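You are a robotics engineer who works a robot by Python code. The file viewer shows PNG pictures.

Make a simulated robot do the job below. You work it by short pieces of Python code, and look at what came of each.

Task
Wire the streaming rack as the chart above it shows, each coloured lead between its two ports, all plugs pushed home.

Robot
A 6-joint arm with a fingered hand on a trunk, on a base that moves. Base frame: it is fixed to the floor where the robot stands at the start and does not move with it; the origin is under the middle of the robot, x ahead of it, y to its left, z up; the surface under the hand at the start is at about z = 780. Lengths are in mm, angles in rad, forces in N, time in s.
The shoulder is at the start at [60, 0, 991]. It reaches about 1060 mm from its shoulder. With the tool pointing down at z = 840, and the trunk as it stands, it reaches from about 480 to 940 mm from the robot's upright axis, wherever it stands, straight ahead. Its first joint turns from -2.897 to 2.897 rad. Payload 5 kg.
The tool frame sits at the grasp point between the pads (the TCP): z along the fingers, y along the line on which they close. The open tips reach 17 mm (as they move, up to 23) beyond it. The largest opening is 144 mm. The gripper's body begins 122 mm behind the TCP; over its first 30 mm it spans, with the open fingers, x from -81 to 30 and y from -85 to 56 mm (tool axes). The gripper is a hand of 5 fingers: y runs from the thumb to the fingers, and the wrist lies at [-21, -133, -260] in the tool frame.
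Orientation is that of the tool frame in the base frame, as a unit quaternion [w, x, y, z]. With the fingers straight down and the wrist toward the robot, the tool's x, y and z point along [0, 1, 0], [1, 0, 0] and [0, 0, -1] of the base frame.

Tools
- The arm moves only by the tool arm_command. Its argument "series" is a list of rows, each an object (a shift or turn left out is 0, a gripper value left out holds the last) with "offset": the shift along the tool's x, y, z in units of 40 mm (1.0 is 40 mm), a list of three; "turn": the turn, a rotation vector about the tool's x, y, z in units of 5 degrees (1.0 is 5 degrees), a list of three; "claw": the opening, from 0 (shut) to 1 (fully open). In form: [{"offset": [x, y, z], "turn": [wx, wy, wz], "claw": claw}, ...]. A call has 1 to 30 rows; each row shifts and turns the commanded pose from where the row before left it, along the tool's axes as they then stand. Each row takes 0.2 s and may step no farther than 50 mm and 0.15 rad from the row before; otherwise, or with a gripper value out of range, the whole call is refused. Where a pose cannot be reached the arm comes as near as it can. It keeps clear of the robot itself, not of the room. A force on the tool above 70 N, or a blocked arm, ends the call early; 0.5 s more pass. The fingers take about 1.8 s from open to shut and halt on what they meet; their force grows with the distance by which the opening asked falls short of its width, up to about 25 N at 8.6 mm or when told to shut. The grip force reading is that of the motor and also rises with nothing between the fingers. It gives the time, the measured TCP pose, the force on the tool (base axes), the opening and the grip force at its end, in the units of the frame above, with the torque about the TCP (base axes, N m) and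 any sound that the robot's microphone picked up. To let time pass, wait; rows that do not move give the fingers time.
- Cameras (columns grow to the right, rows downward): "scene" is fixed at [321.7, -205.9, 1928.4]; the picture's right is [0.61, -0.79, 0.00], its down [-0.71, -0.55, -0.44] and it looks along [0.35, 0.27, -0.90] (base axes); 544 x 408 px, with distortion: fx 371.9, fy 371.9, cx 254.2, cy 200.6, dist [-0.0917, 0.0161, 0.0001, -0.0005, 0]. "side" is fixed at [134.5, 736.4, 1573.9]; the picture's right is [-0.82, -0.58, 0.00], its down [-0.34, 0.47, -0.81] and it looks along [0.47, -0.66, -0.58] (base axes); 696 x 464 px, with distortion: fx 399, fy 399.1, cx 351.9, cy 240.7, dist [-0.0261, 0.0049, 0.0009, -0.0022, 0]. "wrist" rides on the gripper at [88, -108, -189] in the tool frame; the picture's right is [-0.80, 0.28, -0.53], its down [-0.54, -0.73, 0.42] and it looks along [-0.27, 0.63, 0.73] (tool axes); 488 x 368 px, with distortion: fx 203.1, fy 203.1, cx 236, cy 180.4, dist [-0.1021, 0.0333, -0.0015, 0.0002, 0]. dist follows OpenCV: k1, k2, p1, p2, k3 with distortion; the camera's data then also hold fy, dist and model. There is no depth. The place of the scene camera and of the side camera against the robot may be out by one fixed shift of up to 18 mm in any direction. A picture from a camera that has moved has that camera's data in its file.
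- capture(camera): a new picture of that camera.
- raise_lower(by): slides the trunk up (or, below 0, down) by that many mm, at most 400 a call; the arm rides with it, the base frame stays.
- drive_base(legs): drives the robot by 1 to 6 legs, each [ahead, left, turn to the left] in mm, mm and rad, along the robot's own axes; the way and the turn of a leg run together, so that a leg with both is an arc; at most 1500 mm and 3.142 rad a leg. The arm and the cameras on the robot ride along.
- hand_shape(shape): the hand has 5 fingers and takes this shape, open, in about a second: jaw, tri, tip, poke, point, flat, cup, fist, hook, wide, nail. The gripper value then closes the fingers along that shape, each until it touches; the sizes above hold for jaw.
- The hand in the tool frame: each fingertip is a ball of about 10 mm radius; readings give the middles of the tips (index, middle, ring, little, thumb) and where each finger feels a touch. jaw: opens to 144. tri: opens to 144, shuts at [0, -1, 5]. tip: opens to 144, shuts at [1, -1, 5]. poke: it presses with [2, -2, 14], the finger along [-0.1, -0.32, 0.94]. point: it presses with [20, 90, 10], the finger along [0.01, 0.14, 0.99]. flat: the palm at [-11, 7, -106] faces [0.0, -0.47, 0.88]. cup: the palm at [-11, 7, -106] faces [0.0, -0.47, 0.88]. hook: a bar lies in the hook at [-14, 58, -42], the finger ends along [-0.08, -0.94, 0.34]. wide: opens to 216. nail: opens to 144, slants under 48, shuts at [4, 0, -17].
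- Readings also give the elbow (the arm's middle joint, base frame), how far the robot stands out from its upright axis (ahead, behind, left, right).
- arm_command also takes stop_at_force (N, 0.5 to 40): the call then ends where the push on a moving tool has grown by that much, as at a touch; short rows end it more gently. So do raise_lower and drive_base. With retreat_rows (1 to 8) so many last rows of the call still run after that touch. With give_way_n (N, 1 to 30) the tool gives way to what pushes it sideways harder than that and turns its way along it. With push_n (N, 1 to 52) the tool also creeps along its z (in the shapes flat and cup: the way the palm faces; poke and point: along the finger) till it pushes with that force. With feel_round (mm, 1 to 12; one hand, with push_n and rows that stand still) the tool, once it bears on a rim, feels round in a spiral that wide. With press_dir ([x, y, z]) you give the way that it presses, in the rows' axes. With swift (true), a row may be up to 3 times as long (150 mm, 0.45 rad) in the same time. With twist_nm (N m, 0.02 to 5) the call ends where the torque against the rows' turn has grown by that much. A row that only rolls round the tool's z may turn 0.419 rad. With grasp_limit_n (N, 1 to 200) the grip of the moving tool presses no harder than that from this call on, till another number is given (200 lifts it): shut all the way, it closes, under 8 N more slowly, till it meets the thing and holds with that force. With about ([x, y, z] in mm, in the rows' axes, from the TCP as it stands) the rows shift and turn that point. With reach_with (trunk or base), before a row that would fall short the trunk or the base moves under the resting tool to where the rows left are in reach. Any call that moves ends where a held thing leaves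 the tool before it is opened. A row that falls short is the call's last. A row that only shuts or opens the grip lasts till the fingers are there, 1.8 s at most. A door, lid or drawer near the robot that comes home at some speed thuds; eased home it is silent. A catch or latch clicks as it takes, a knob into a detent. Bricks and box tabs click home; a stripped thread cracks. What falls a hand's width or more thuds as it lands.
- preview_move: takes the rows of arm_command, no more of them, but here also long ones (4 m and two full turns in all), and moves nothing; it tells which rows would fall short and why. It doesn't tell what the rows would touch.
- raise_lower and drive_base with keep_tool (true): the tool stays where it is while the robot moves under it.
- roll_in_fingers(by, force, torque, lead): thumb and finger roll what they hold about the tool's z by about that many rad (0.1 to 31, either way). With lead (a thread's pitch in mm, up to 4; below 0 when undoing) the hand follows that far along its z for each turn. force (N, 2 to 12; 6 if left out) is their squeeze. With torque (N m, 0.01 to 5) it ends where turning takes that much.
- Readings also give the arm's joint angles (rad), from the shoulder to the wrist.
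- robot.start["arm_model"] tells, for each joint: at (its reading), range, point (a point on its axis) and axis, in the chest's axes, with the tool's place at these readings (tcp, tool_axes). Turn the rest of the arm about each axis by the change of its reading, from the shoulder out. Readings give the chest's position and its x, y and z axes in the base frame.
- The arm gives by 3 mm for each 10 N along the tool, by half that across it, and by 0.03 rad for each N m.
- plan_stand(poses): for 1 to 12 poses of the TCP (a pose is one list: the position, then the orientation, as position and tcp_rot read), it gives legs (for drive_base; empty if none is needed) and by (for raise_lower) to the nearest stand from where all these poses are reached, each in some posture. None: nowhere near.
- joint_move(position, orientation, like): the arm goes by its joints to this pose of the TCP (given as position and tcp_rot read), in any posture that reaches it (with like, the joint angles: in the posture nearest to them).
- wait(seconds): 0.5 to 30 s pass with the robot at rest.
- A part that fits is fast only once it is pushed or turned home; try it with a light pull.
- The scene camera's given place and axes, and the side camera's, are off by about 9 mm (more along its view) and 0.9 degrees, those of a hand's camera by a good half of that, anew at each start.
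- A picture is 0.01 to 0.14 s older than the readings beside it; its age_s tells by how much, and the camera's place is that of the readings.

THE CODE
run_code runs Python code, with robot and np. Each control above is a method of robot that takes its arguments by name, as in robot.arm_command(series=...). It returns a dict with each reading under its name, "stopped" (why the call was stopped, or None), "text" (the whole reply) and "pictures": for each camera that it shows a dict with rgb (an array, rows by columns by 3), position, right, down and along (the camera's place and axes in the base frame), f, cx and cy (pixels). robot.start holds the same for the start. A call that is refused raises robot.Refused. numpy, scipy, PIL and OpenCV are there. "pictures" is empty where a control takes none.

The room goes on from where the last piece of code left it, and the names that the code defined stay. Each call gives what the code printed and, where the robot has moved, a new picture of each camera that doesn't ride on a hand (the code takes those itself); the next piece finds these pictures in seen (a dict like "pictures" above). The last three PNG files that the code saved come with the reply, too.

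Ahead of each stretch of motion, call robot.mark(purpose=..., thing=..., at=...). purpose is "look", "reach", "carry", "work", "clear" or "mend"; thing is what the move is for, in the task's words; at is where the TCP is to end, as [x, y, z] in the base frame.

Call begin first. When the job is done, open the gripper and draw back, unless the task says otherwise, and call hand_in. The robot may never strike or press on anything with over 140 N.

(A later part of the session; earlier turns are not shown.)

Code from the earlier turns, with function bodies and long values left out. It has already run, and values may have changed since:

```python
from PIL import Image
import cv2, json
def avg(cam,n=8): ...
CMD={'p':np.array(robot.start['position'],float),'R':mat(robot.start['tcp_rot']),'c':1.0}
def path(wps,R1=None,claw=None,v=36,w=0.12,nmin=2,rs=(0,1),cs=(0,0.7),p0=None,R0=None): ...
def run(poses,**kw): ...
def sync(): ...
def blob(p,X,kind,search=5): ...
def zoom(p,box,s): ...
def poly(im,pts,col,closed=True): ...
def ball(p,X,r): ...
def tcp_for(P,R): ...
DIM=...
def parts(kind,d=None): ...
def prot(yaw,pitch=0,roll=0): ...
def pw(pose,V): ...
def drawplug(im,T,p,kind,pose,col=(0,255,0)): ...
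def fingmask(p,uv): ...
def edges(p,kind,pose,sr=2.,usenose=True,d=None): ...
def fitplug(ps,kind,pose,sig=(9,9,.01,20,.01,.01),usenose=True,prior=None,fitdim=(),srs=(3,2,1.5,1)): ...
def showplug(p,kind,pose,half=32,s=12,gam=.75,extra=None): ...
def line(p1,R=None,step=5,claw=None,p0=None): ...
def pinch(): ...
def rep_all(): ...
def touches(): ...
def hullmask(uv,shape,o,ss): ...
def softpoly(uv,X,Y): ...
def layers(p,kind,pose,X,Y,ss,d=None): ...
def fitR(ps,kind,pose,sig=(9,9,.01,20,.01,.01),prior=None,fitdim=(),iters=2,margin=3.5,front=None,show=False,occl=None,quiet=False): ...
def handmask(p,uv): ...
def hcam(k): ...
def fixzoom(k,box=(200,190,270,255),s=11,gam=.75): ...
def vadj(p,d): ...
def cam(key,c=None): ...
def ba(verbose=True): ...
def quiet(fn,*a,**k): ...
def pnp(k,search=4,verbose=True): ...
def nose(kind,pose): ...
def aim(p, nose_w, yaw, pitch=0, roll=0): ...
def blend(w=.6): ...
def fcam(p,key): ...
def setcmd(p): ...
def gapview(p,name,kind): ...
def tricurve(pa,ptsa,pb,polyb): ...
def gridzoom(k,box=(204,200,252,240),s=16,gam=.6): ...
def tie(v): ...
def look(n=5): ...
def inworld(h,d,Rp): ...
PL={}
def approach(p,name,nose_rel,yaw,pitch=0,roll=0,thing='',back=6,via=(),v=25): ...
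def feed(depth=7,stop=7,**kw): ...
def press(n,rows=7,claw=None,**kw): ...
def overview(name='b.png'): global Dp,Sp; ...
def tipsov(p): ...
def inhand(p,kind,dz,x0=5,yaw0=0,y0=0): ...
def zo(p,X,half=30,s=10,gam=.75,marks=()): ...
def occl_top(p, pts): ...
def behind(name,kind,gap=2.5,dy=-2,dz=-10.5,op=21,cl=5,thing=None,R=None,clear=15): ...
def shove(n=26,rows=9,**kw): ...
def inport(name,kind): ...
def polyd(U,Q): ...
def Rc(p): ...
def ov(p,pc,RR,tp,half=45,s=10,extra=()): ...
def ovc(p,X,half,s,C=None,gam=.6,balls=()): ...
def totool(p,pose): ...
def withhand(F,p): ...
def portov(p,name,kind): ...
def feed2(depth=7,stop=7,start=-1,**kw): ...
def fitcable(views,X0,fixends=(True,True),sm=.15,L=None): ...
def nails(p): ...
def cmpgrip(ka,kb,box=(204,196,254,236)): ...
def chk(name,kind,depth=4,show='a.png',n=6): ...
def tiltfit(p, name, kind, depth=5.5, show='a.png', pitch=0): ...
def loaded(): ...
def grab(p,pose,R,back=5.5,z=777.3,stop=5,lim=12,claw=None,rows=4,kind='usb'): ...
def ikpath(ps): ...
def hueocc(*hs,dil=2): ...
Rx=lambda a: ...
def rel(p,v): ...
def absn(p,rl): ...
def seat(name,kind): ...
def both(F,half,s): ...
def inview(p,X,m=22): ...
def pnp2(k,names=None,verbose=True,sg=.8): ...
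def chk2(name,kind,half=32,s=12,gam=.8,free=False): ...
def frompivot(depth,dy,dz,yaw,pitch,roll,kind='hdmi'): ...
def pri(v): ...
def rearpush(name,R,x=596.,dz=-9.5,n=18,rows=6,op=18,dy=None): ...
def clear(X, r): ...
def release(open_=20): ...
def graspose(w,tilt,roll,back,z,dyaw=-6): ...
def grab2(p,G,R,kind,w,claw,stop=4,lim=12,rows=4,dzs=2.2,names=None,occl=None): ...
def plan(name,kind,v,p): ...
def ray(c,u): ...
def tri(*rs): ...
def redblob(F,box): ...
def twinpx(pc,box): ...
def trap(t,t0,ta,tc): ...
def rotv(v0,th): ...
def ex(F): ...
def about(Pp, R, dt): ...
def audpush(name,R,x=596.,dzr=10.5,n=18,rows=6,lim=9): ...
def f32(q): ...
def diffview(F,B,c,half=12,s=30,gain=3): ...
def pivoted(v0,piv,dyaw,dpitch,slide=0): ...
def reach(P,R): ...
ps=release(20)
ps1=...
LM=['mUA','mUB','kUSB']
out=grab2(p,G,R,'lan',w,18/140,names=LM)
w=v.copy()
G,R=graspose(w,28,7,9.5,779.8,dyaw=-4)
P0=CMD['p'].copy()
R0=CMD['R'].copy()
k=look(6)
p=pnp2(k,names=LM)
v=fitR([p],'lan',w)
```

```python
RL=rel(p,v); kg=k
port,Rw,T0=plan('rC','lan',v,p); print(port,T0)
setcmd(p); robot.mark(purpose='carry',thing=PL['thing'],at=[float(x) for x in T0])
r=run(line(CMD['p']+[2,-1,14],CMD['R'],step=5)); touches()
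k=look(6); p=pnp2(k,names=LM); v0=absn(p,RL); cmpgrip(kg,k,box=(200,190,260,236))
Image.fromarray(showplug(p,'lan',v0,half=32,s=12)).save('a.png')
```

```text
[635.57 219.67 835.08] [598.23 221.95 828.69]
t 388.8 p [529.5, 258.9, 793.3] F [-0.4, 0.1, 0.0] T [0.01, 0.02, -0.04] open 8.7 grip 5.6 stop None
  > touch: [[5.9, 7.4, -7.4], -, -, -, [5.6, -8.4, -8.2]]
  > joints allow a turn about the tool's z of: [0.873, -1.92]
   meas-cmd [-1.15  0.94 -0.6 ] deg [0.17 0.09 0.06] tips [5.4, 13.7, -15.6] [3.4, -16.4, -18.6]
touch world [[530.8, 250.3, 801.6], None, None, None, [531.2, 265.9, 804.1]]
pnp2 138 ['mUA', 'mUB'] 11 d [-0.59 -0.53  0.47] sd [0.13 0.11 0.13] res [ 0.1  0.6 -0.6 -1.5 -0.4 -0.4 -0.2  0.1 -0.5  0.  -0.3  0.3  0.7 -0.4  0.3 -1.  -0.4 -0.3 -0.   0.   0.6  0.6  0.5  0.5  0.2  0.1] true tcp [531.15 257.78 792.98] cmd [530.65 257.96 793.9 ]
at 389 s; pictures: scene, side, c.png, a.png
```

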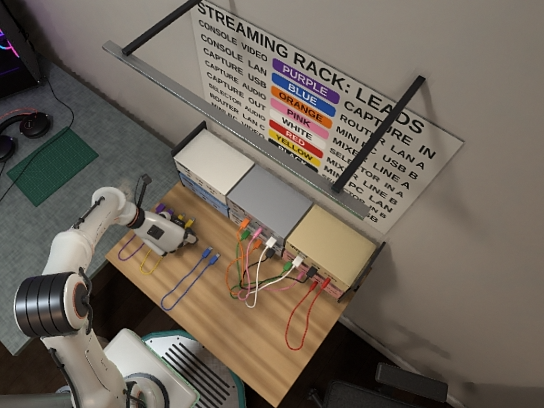

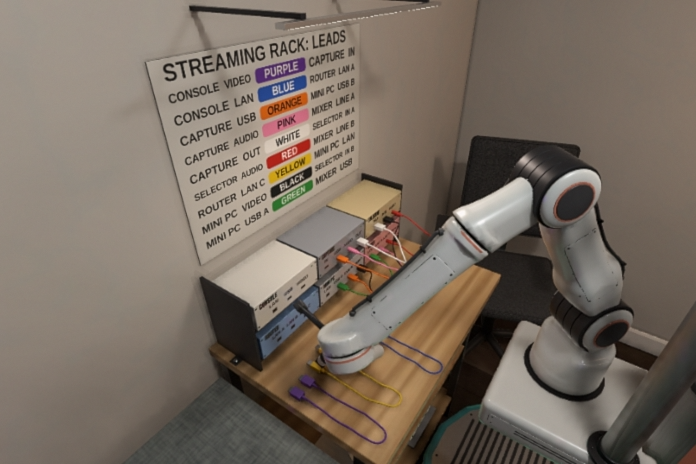

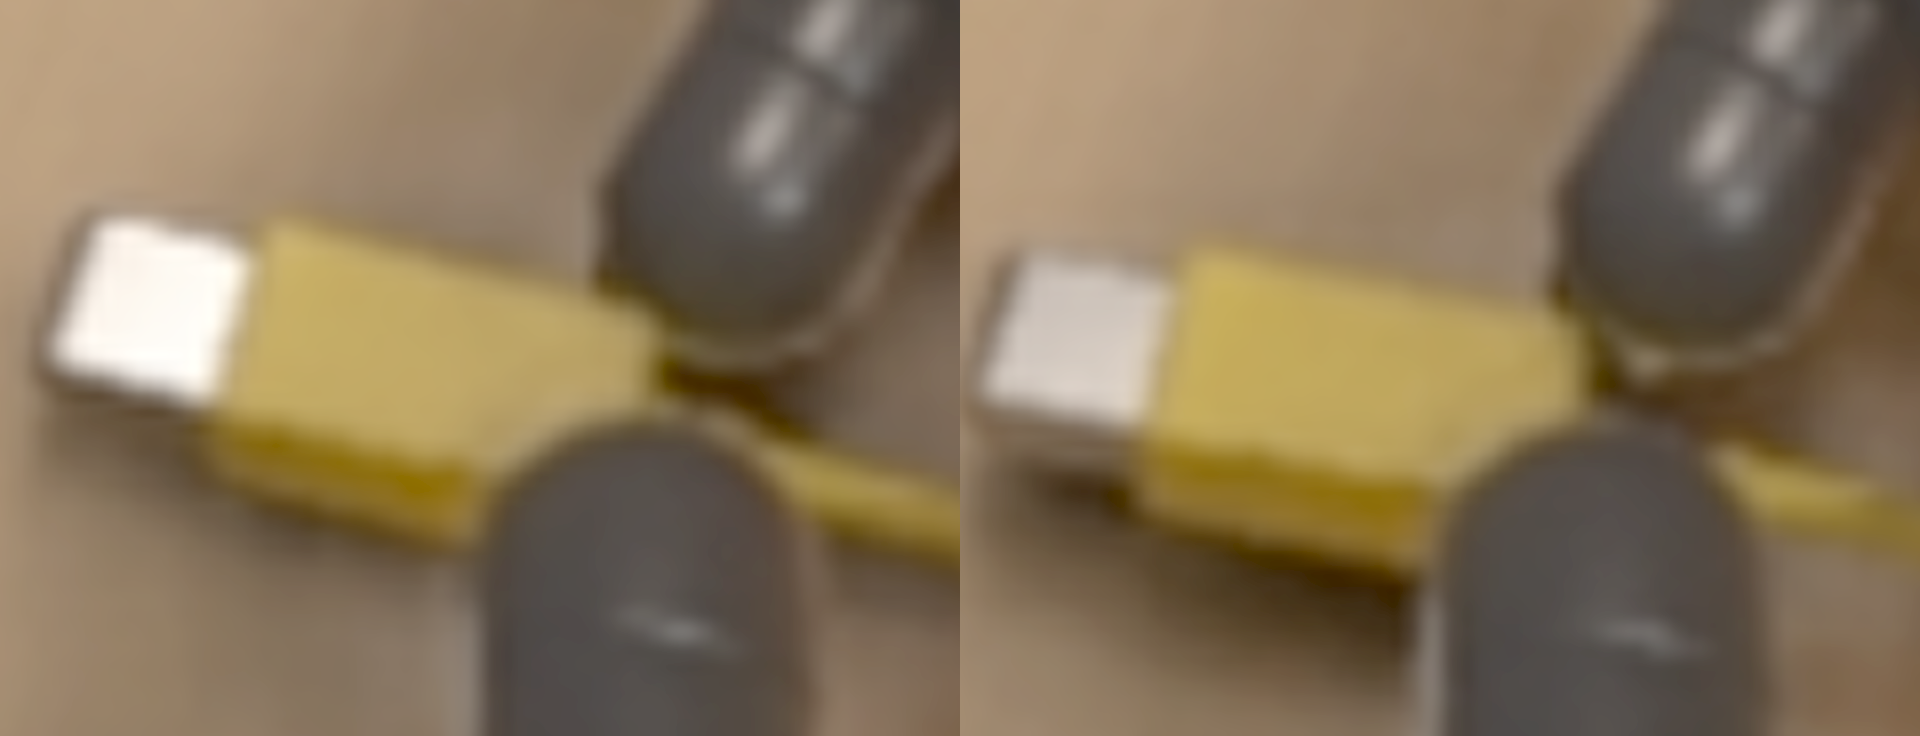

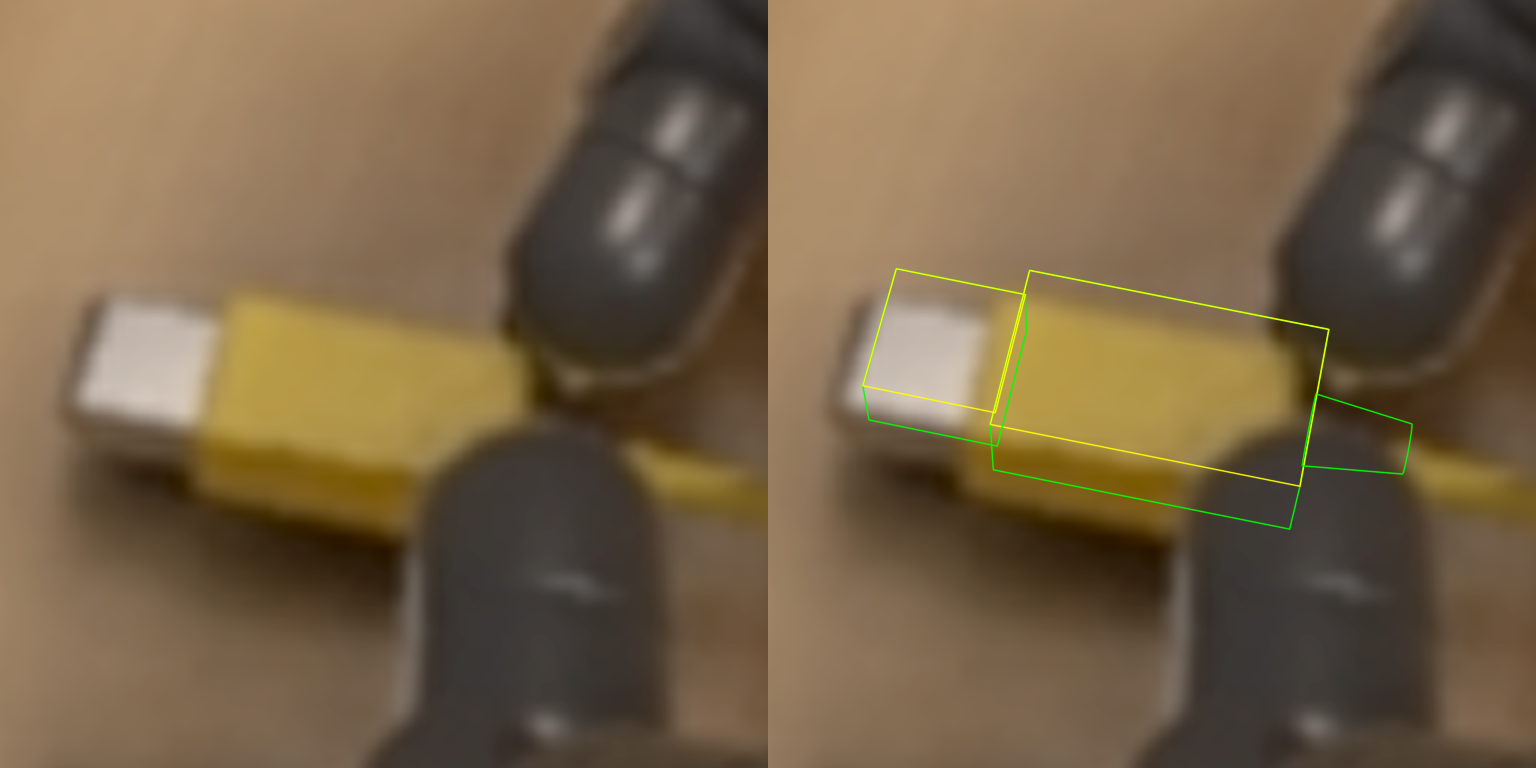

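```python
setcmd(p); P0=CMD['p'].copy()
Gd=np.array([538,228,781.2])
robot.mark(purpose='mend',thing=PL['thing'],at=[float(x) for x in Gd])
r=run(path([[535,243,787],Gd],v=9)); touches()
r=run([(Gd,CMD['R'],18/140)]); touches()
k=look(6); p=pnp2(k,names=LM); v0=absn(p,RL); w=fitR([p],'lan',[v0[0]+2.5,v0[1],786.3,v0[3]+2,0,0])
Image.fromarray(showplug(p,'lan',w,half=32,s=12)).save('a.png')
```

```text
t 390.1 p [537.4, 230.0, 783.0] F [-0.1, 1.0, 1.1] T [0.03, 0.03, 0.01] open 7.6 grip 4.8 stop None
  > touch: [[5.0, 7.2, -6.6], -, -, -, [6.2, -8.6, -7.9]]
  > joints allow a turn about the tool's z of: [1.047, -1.745]
   meas-cmd [-0.6  2.   1.8] deg [ 0.16 -0.04 -0.01] tips [4.0, 14.1, -17.4] [3.4, -16.4, -18.6]
touch world [[538.3, 221.8, 790.2], None, None, None, [539.7, 237.2, 793.8]]
t 391.6 p [536.2, 228.4, 782.2] F [-0.8, 0.5, 0.6] T [0.01, -0.03, 0.0] open 18.8 grip 0.0 stop None
  > mean force: [0.09, 0.35, 0.15]
  > joints allow a turn about the tool's z of: [1.047, -1.745]
   meas-cmd [-1.8  0.4  1. ] deg [ 0.08 -0.03 -0.15] tips [3.9, 20.9, -15.8] [2.9, -21.1, -17.6]
pnp2 139 ['mUA', 'mUB'] 12 d [ 0.82 -0.34  0.6 ] sd [0.12 0.09 0.11] res [-0.4  0.6 -0.1 -1.7 -0.3  0.6 -0.2  0.5  1.1 -0.9 -0.3  0.2  0.9 -0.4 -0.4 -0.2 -0.4 -0.6 -0.4 -0.2 -0.1  0.5  0.6  0.1 -0.3  0.1  0.6 -0.4] true tcp [537.91 228.76 782.17] cmd [538.  228.  781.2]
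lan pose [551.52 228.62 786.3    2.22  -0.     0.  ] sd [0.04 0.03 0.01 0.11 0.01 0.01] rms 1.01 {}
at 392 s; pictures: scene, side, a.png
```

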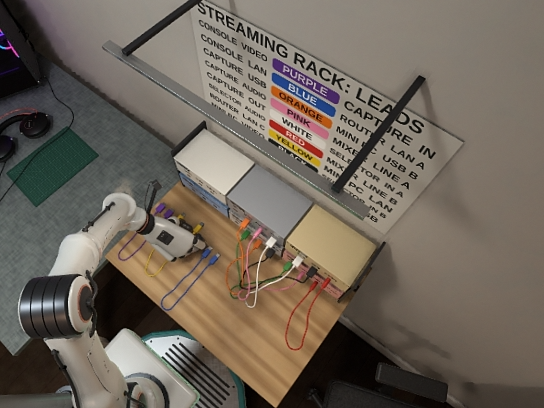

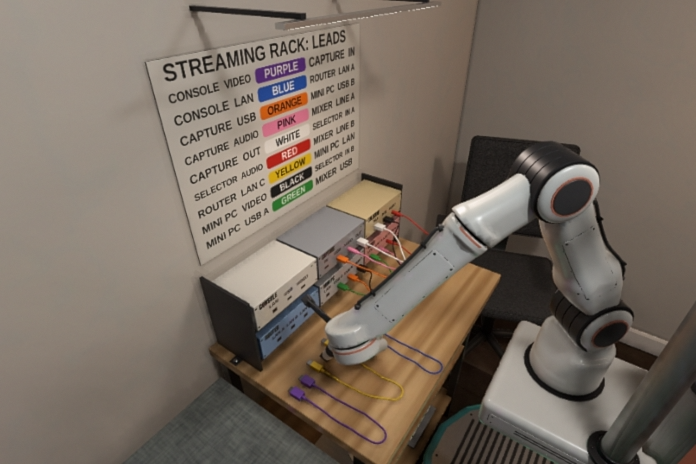

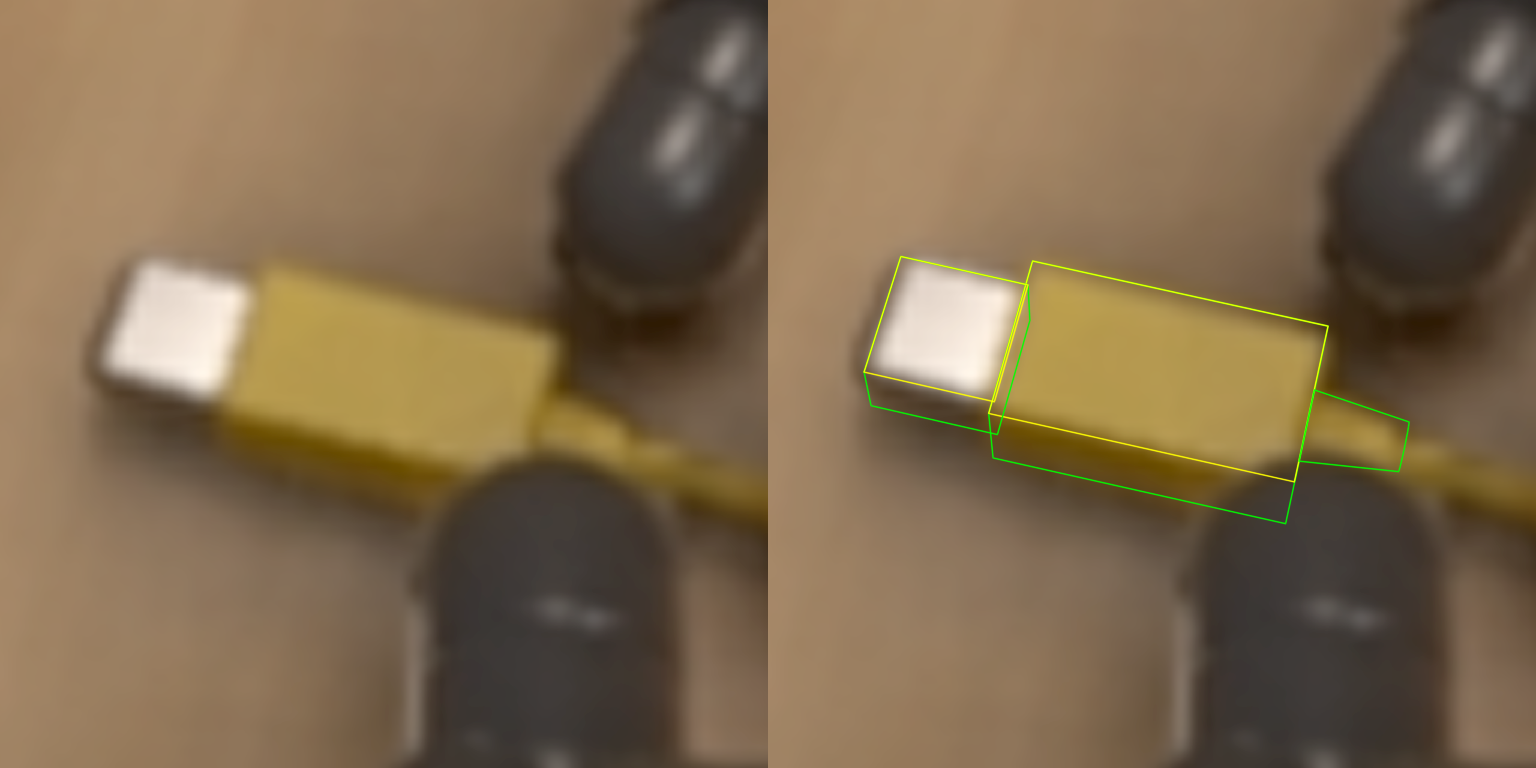

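```python
def regrab(p,w,G,R,kind,stop=4,lim=12,names=None,purpose='reach'):
    setcmd(p); robot.mark(purpose=purpose,thing=PL['thing'],at=[float(x) for x in G])
    r=run(line(G,R,step=3),stop_at_force=stop); touches()
    if r['stopped']: sync()
    r=run([(CMD['p'],CMD['R'],0.)]*4,grasp_limit_n=lim); touches()
    k=look(6); q=pnp2(k,names=names); v=fitR([q],kind,w); print('tcp in plug',prot(v[3]).T@(q['tcp']-v[:3]),'nails',[prot(v[3]).T@(x-v[:3]) for x in nails(q)])
    Image.fromarray(showplug(q,kind,v,half=32,s=12)).save('a.png'); return k,q,v
G,R=graspose(w,28,3,5.5,778.3,dyaw=-6); print(G)
k,p,v=regrab(p,w,G,R,'lan',names=LM,purpose='mend')
```

```text
[546.03 228.14 778.3 ]
t 392.9 p [545.3, 229.6, 778.5] F [-0.1, 0.7, -0.1] T [0.02, -0.01, -0.01] open 18.7 grip 0.1 stop None
  > joints allow a turn about the tool's z of: [0.873, -1.745]
   meas-cmd [-0.73  1.46  0.2 ] deg [ 0.61 -0.28  0.18] tips [3.9, 20.9, -15.8] [2.9, -21.1, -17.6]
t 394.7 p [545.5, 229.3, 778.5] F [-0.1, -0.6, 0.3] T [0.02, -0.01, 0.02] open 10.5 grip 12.2 stop None
  > mean force: [-0.24, -0.01, 0.03]
  > touch: [[3.9, 7.0, -15.9], -, -, -, [2.9, -8.5, -16.6]]
  > joints allow a turn about the tool's z of: [0.873, -1.745]
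   meas-cmd [-0.53  1.16  0.2 ] deg [ 0.61 -0.28  0.18] tips [4.9, 14.0, -16.3] [4.0, -15.4, -19.6]
touch world [[541.0, 221.6, 793.9], None, None, None, [540.8, 237.1, 795.0]]
pnp2 140 ['mUA'] 11 d [ 1.8  -0.6   0.77] sd [0.14 0.11 0.11] res [-0.9  0.6 -0.1  0.3  0.1  0.2  0.6 -0.4 -0.9  0.3  0.7 -0.7 -0.  -0.4 -0.6 -0.5 -0.7 -0.1  0.9  0.6 -0.8  0.   0.3 -0.3] true tcp [545.73 228.21 777.95] cmd [546.03 228.14 778.3 ]
lan pose [551.64 226.16 786.3    6.27  -0.     0.  ] sd [0.04 0.05 0.01 0.18 0.01 0.01] rms 1.00 {}
tcp in plug [-5.65  2.69 -8.35] nails [array([-6.03, -4.87, -0.04]), array([-5.42,  9.52,  2.43])]
at 395 s; pictures: scene, side, a.png
```

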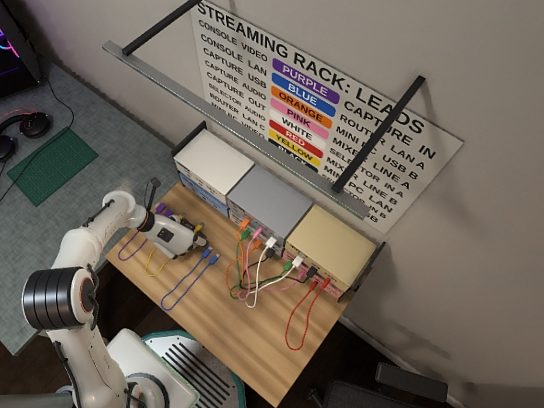

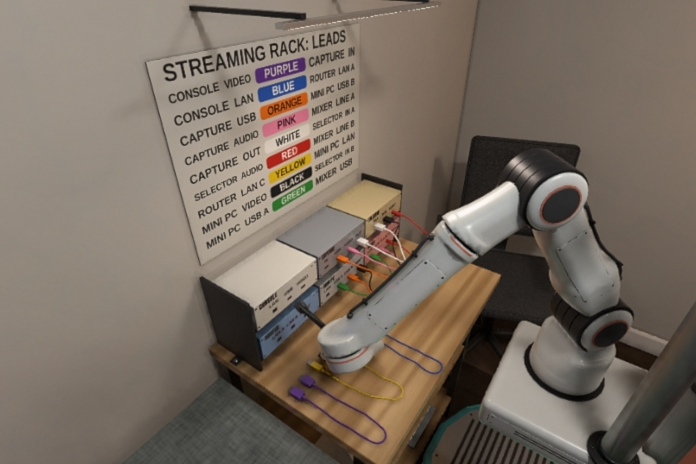

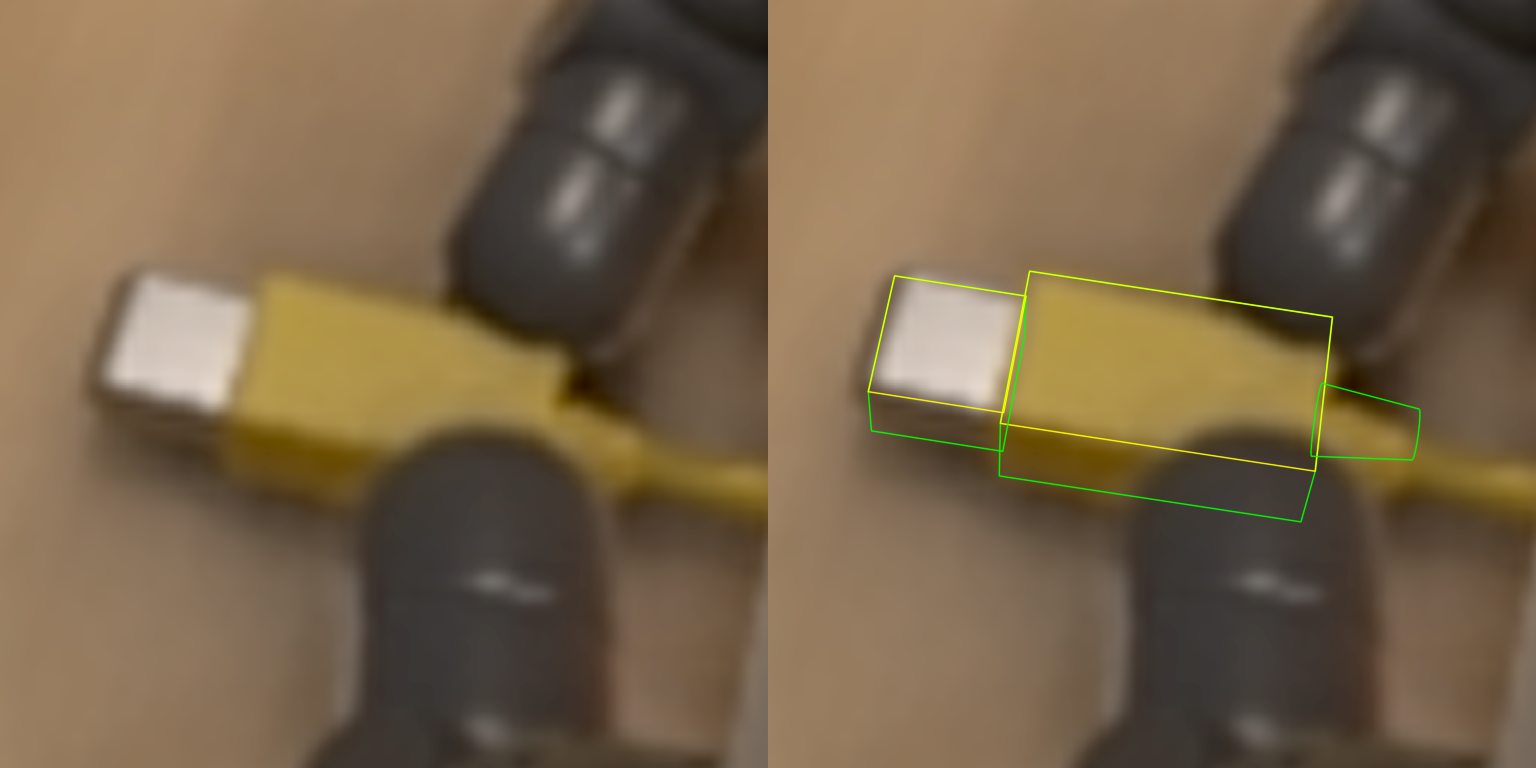

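```python
p135=cam(135); p139=cam(139)
D0=dict(DIM['lan'])
for h in (11,12,13,14):
    DIM['lan']=dict(D0,h=h); z=780.3+h/2
    print('h',h)
    a=fitR([p135],'lan',[535.2,261,z,3,0,0],fitdim=('w','L','nh','nw'))
    a=fitR([p135],'lan',[534.6,298.3,z,2.5,0,0],fitdim=('w','L','nh','nw'))
    a=fitR([p139],'lan',[551.5,228.6,z,2.2,0,0],fitdim=('w','L','nh','nw'))
DIM['lan']=D0
```

```text
h 11
lan pose [536.54 260.75 785.8    1.84  -0.     0.  ] sd [0.21 0.05 0.01 0.23 0.01 0.01] rms 0.78 {'w': 15.4, 'L': 25.3, 'nh': 4.9, 'nw': 12.3}
lan pose [536.57 298.27 785.8    1.53   0.     0.  ] sd [0.05 0.04 0.01 0.15 0.01 0.01] rms 0.93 {'w': 15.9, 'L': 23.9, 'nh': 5.2, 'nw': 12.2}
lan pose [551.66 228.47 785.8    0.72  -0.     0.  ] sd [0.05 0.03 0.01 0.14 0.01 0.01] rms 0.95 {'w': 15.0, 'L': 27.5, 'nh': 4.8, 'nw': 12.3}
h 12
lan pose [536.34 261.08 786.3    1.55  -0.     0.  ] sd [0.21 0.05 0.01 0.22 0.01 0.01] rms 0.79 {'w': 15.3, 'L': 25.3, 'nh': 5.1, 'nw': 12.3}
lan pose [536.42 298.47 786.3    1.44   0.     0.  ] sd [0.05 0.04 0.01 0.16 0.01 0.01] rms 0.92 {'w': 15.8, 'L': 23.7, 'nh': 5.8, 'nw': 12.2}
lan pose [551.53 228.81 786.3    0.47  -0.    -0.  ] sd [0.05 0.03 0.01 0.15 0.01 0.01] rms 0.97 {'w': 14.8, 'L': 27.4, 'nh': 5.1, 'nw': 12.3}
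h 13
lan pose [536.01 261.41 786.8    1.93  -0.    -0.  ] sd [0.18 0.05 0.01 0.24 0.01 0.01] rms 0.80 {'w': 15.1, 'L': 25.3, 'nh': 6.7, 'nw': 12.2}
lan pose [536.26 298.67 786.8    1.31   0.     0.  ] sd [0.05 0.04 0.01 0.15 0.01 0.01] rms 0.91 {'w': 15.8, 'L': 23.7, 'nh': 6.2, 'nw': 12.1}
lan pose [551.45 229.16 786.8    0.25  -0.    -0.  ] sd [0.04 0.03 0.01 0.16 0.01 0.01] rms 1.00 {'w': 14.7, 'L': 27.3, 'nh': 5.5, 'nw': 12.2}
h 14
lan pose [535.85 261.75 787.3    1.74  -0.    -0.  ] sd [0.22 0.05 0.01 0.23 0.01 0.01] rms 0.81 {'w': 15.0, 'L': 25.3, 'nh': 7.1, 'nw': 12.1}
lan pose [536.05 298.94 787.3    1.19   0.     0.  ] sd [0.05 0.04 0.01 0.15 0.01 0.01] rms 0.90 {'w': 15.7, 'L': 23.5, 'nh': 7.5, 'nw': 12.0}
lan pose [551.34 229.52 787.3    0.35  -0.    -0.  ] sd [0.04 0.03 0.01 0.17 0.01 0.01] rms 1.03 {'w': 14.5, 'L': 27.2, 'nh': 6.6, 'nw': 12.1}
at 395 s; pictures: none, as the robot has not moved
```

```python
DIM['lan']=dict(D0,h=13,w=15.0)
ims=[]
for yaw,y in ((1.5,228.0),(3,227.6)):
    ims.append(showplug(p,'lan',np.array([551.4,y,786.8,yaw,0,0]),half=30,s=12))
Image.fromarray(np.vstack(ims)).save('a.png')
v=fitR([p],'lan',[551.4,228,786.8,2,0,0],margin=2)
```

```text
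lan pose [551.37 227.1  786.8    3.87  -0.    -0.  ] sd [0.04 0.05 0.01 0.2  0.01 0.01] rms 0.85 {}
at 395 s; pictures: a.png
```

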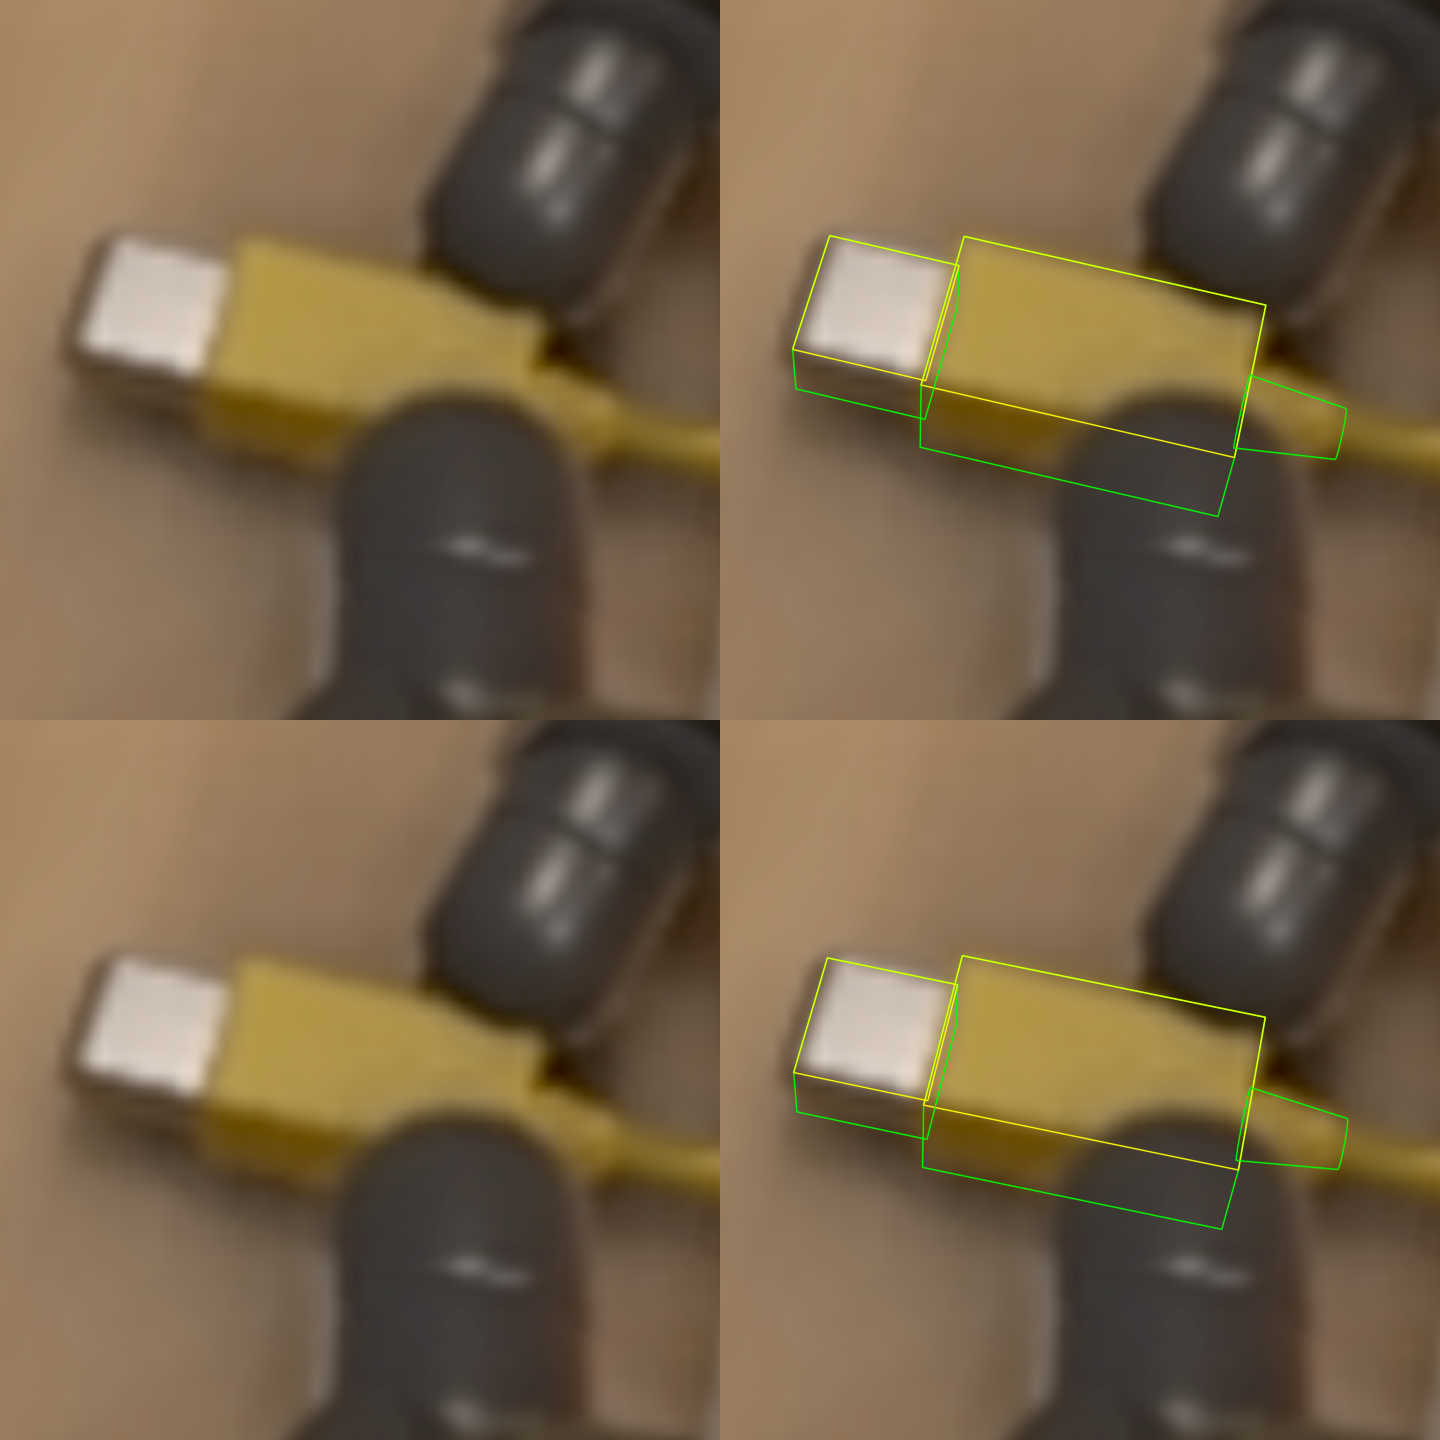

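```python
v=np.array([551.4,228.0,786.8,1.5,0,0]); RL=rel(p,v); kg=k
port,Rw,T0=plan('rC','lan',v,p); print(port,T0,port-T0)
setcmd(p); robot.mark(purpose='carry',thing=PL['thing'],at=[float(x) for x in T0])
ps=path([CMD['p']+[2,0,14],[570,222,820],T0-[12,0,0]],Rw,v=20)
print([round(clear(a+b@[88,-108,-189],22)) for a,b,c in ps], clear(T0+[15,0,0]+Rw@[88,-108,-189],22))
r=run(ps); touches()
k=look(6); p=pnp2(k,names=LM); v0=absn(p,RL); cmpgrip(kg,k,box=(200,190,260,236)); print(v0,nose('lan',v0))
Image.fromarray(showplug(p,'lan',v0,half=40,s=10,extra=portov(p,'rC','lan'))).save('a.png')
```

```text
[635.57 219.67 835.08] [604.16 220.18 826.23] [31.41 -0.51  8.85]
[72, 71, 66, 58, 53] 41.723114970214795
t 396.4 p [591.1, 220.2, 825.0] F [0.7, 1.2, 0.2] T [0.01, -0.02, 0.01] open 10.5 grip 12.3 stop None
  > touch: [[3.6, 7.3, -15.8], -, -, -, [2.6, -7.9, -17.0]]
  > joints allow a turn about the tool's z of: [1.222, -1.92]
   meas-cmd [-1.06  0.02 -1.23] deg [-0.28  0.13 -0.2 ] tips [4.9, 14.0, -16.3] [2.1, -16.9, -19.4]
touch world [[586.1, 212.5, 840.2], None, None, None, [586.2, 227.7, 841.7]]
pnp2 141 ['mUA', 'mUB', 'kUSB'] 8 d [ 0.28 -0.15 -0.52] sd [0.13 0.13 0.2 ] res [-0.2  1.1  0.2 -0.7 -2.3 -0.3  0.5  0.2  0.1  0.1 -0.5  2.3 -0.2  0.8  1.9 -1.8 -0.1 -1.1 -0.8  0.2 -0.1 -2.1] true tcp [593.11 219.41 825.7 ] cmd [592.16 220.18 826.23]
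[598.79 219.03 834.54  -0.46  -0.13  -0.24] [624.54 218.83 834.48]
at 396 s; pictures: scene, side, c.png, a.png
```

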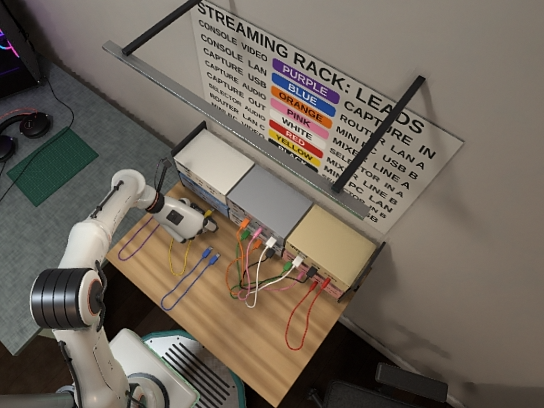

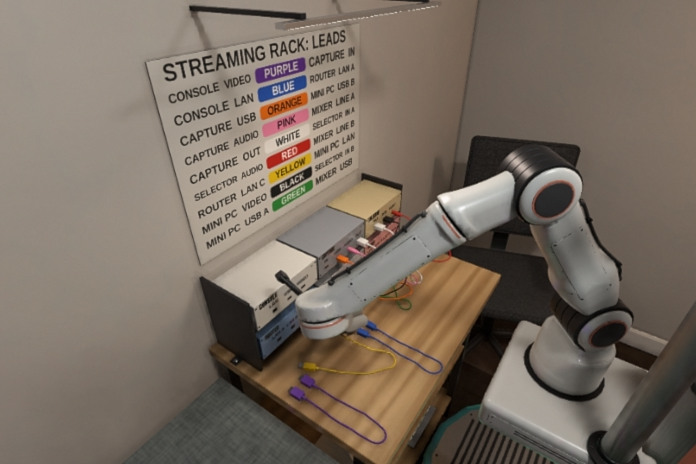

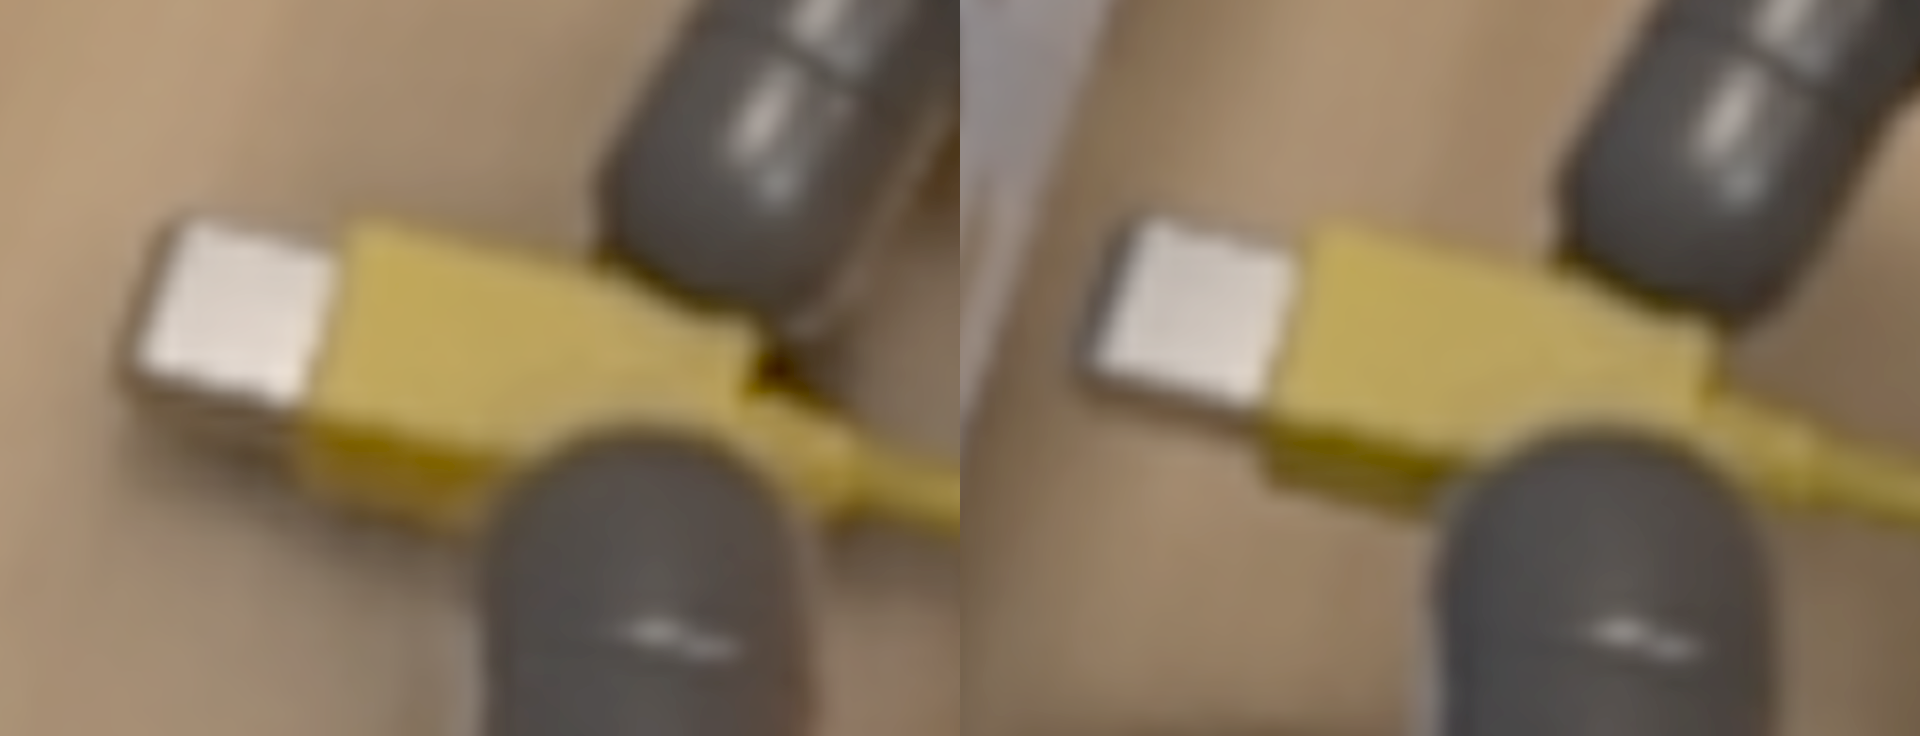

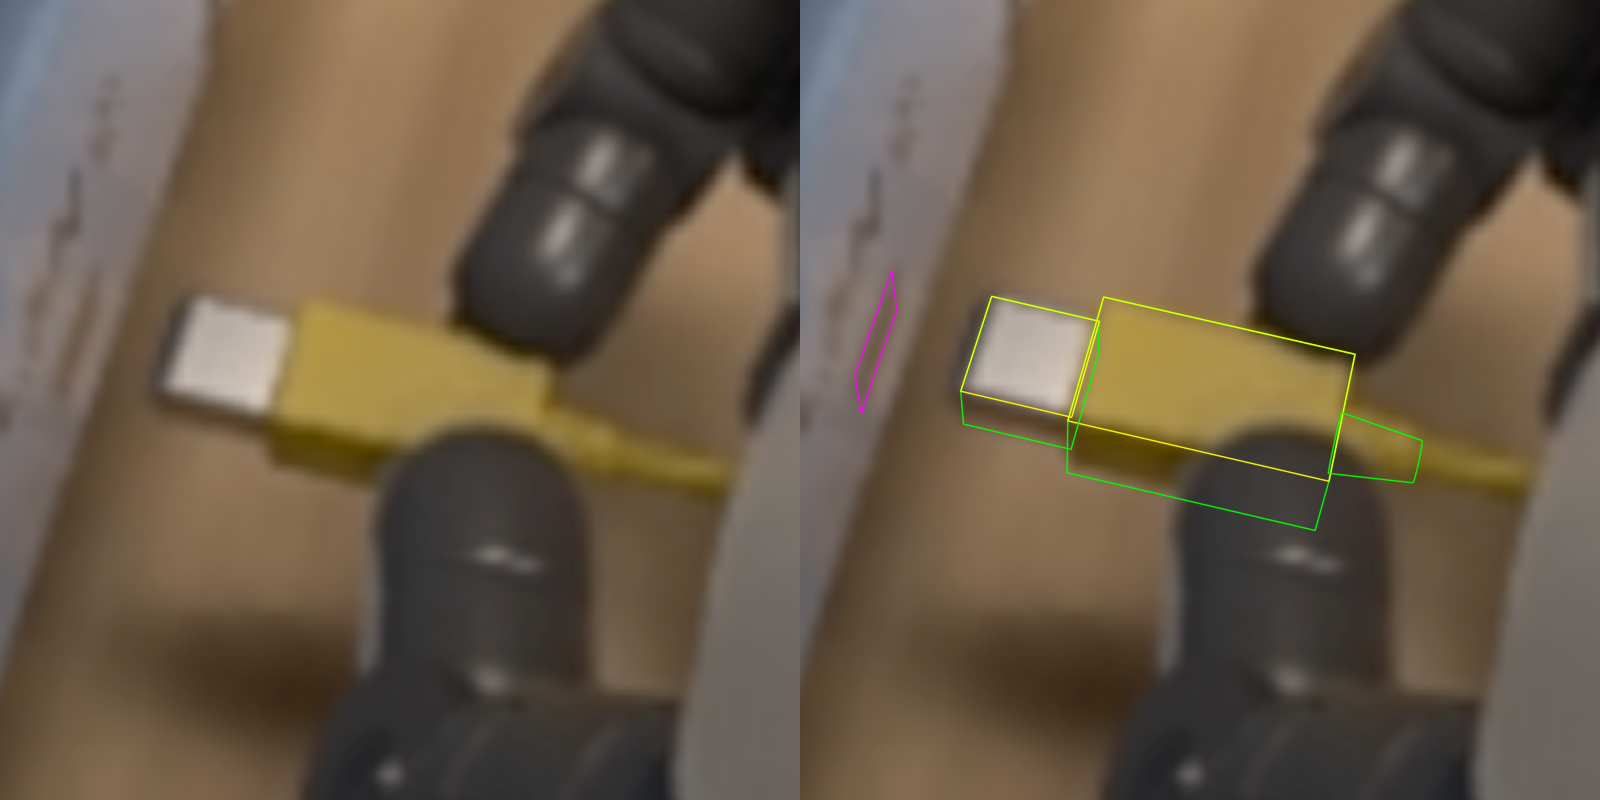

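```python
DIM['lan']=dict(D0,h=11.3,w=15.1)
D_=avg('scene',30); Fd=withhand(fcam(D_,'S'),p)
tw=[p['tcp']+p['R']@np.array(t) for t in ([3.6,7.3,-15.8],[2.6,-7.9,-17.0])]; mid=(tw[0]+tw[1])/2; print(mid)
def prior(v):
    l=prot(*v[3:6]).T@(mid-v[:3]); return [l[1]/.4,(l[2]-5.8)/1.]
va=fitR([p],'lan',v0+[0,0,1,0,0,0],sig=(9,9,3,20,5,3),prior=prior,margin=2.5); print(nose('lan',va))
vb=fitR([p,Fd],'lan',va,sig=(9,9,3,20,5,3),prior=prior,margin=2.5); print(nose('lan',vb))
Image.fromarray(np.vstack([showplug(p,'lan',vb,half=32,s=11),showplug(Fd,'lan',vb,half=16,s=22,extra=portov(Fd,'rC','lan'))])).save('a.png')
```

```text
[588.18 219.3  841.65]
lan pose [598.48 218.96 837.48   0.08  -5.41  -2.65] sd [0.06 0.17 0.36 0.27 0.46 0.37] rms 0.97 {}
[624.11 218.99 835.05]
lan pose [598.38 219.27 838.15  -0.33  -6.2   -2.75] sd [0.04 0.09 0.2  0.22 0.39 0.37] rms 1.13 {}
[623.98 219.13 835.37]
at 396 s; pictures: a.png
```

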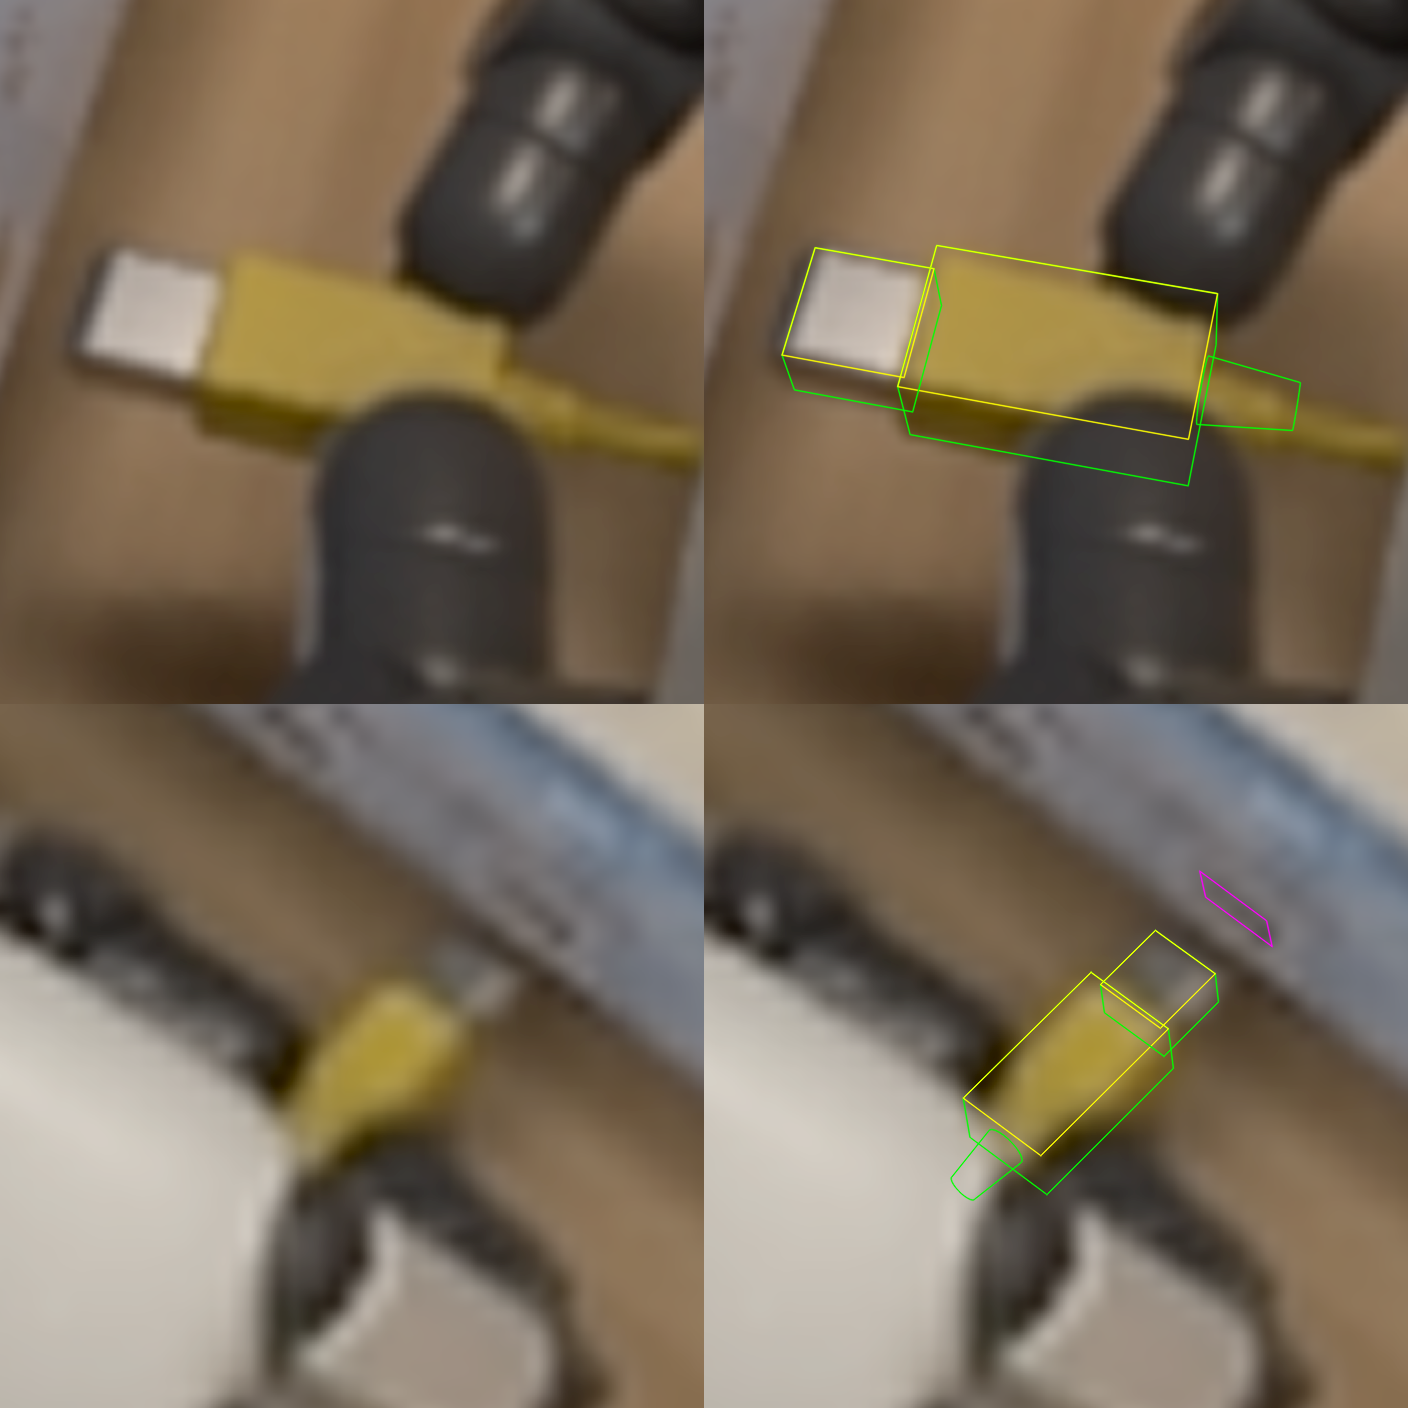

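```python
nw=np.array([624.4,219.0,835.1]); va=np.r_[nw-prot(-.5,-1.5,-.8)@[25.75,0,0],-.5,-1.5,-.8]; RL=rel(p,va); kg=k
approach(p,'rC',nw-p['tcp'],va[3],va[4],va[5],thing=PL['thing'],back=3.5)
k=look(6); p=pnp2(k,names=LM); v0=absn(p,RL); print(v0,nose('lan',v0),port)
Image.fromarray(showplug(p,'lan',v0,half=36,s=10,extra=portov(p,'rC','lan'))).save('a.png')
```

```text
t 397.2 p [600.0, 221.2, 823.8] F [0.1, -0.6, -0.6] T [0.0, -0.06, 0.0] open 10.5 grip 12.0 stop None
  > touch: [[4.3, 6.9, -16.0], -, -, -, [2.4, -8.1, -17.2]]
  > joints allow a turn about the tool's z of: [1.222, -1.92]
   meas-cmd [-1.03  1.11 -1.07] deg [0.17 0.24 0.24] tips [4.9, 14.0, -16.3] [2.1, -16.9, -19.4]
off [-4.53  1.11 -1.07]
pnp2 142 ['mUA', 'mUB', 'kUSB'] 7 d [ 0.89 -1.25  0.59] sd [0.13 0.16 0.22] res [-0.1  0.8 -0.2 -0.9 -2.4 -0.2  0.4  0.3  0.1 -0.3 -0.2  1.8  0.5 -1.1  0.1 -1.7 -1.2  1.1  0.3 -1.7] true tcp [600.57 220.34 824.32] cmd [601.03 220.09 824.87]
[605.89 220.01 834.52  -0.09  -0.19   0.21] [631.64 219.98 834.44] [635.57 219.67 835.08]
at 397 s; pictures: scene, side, a.png
```

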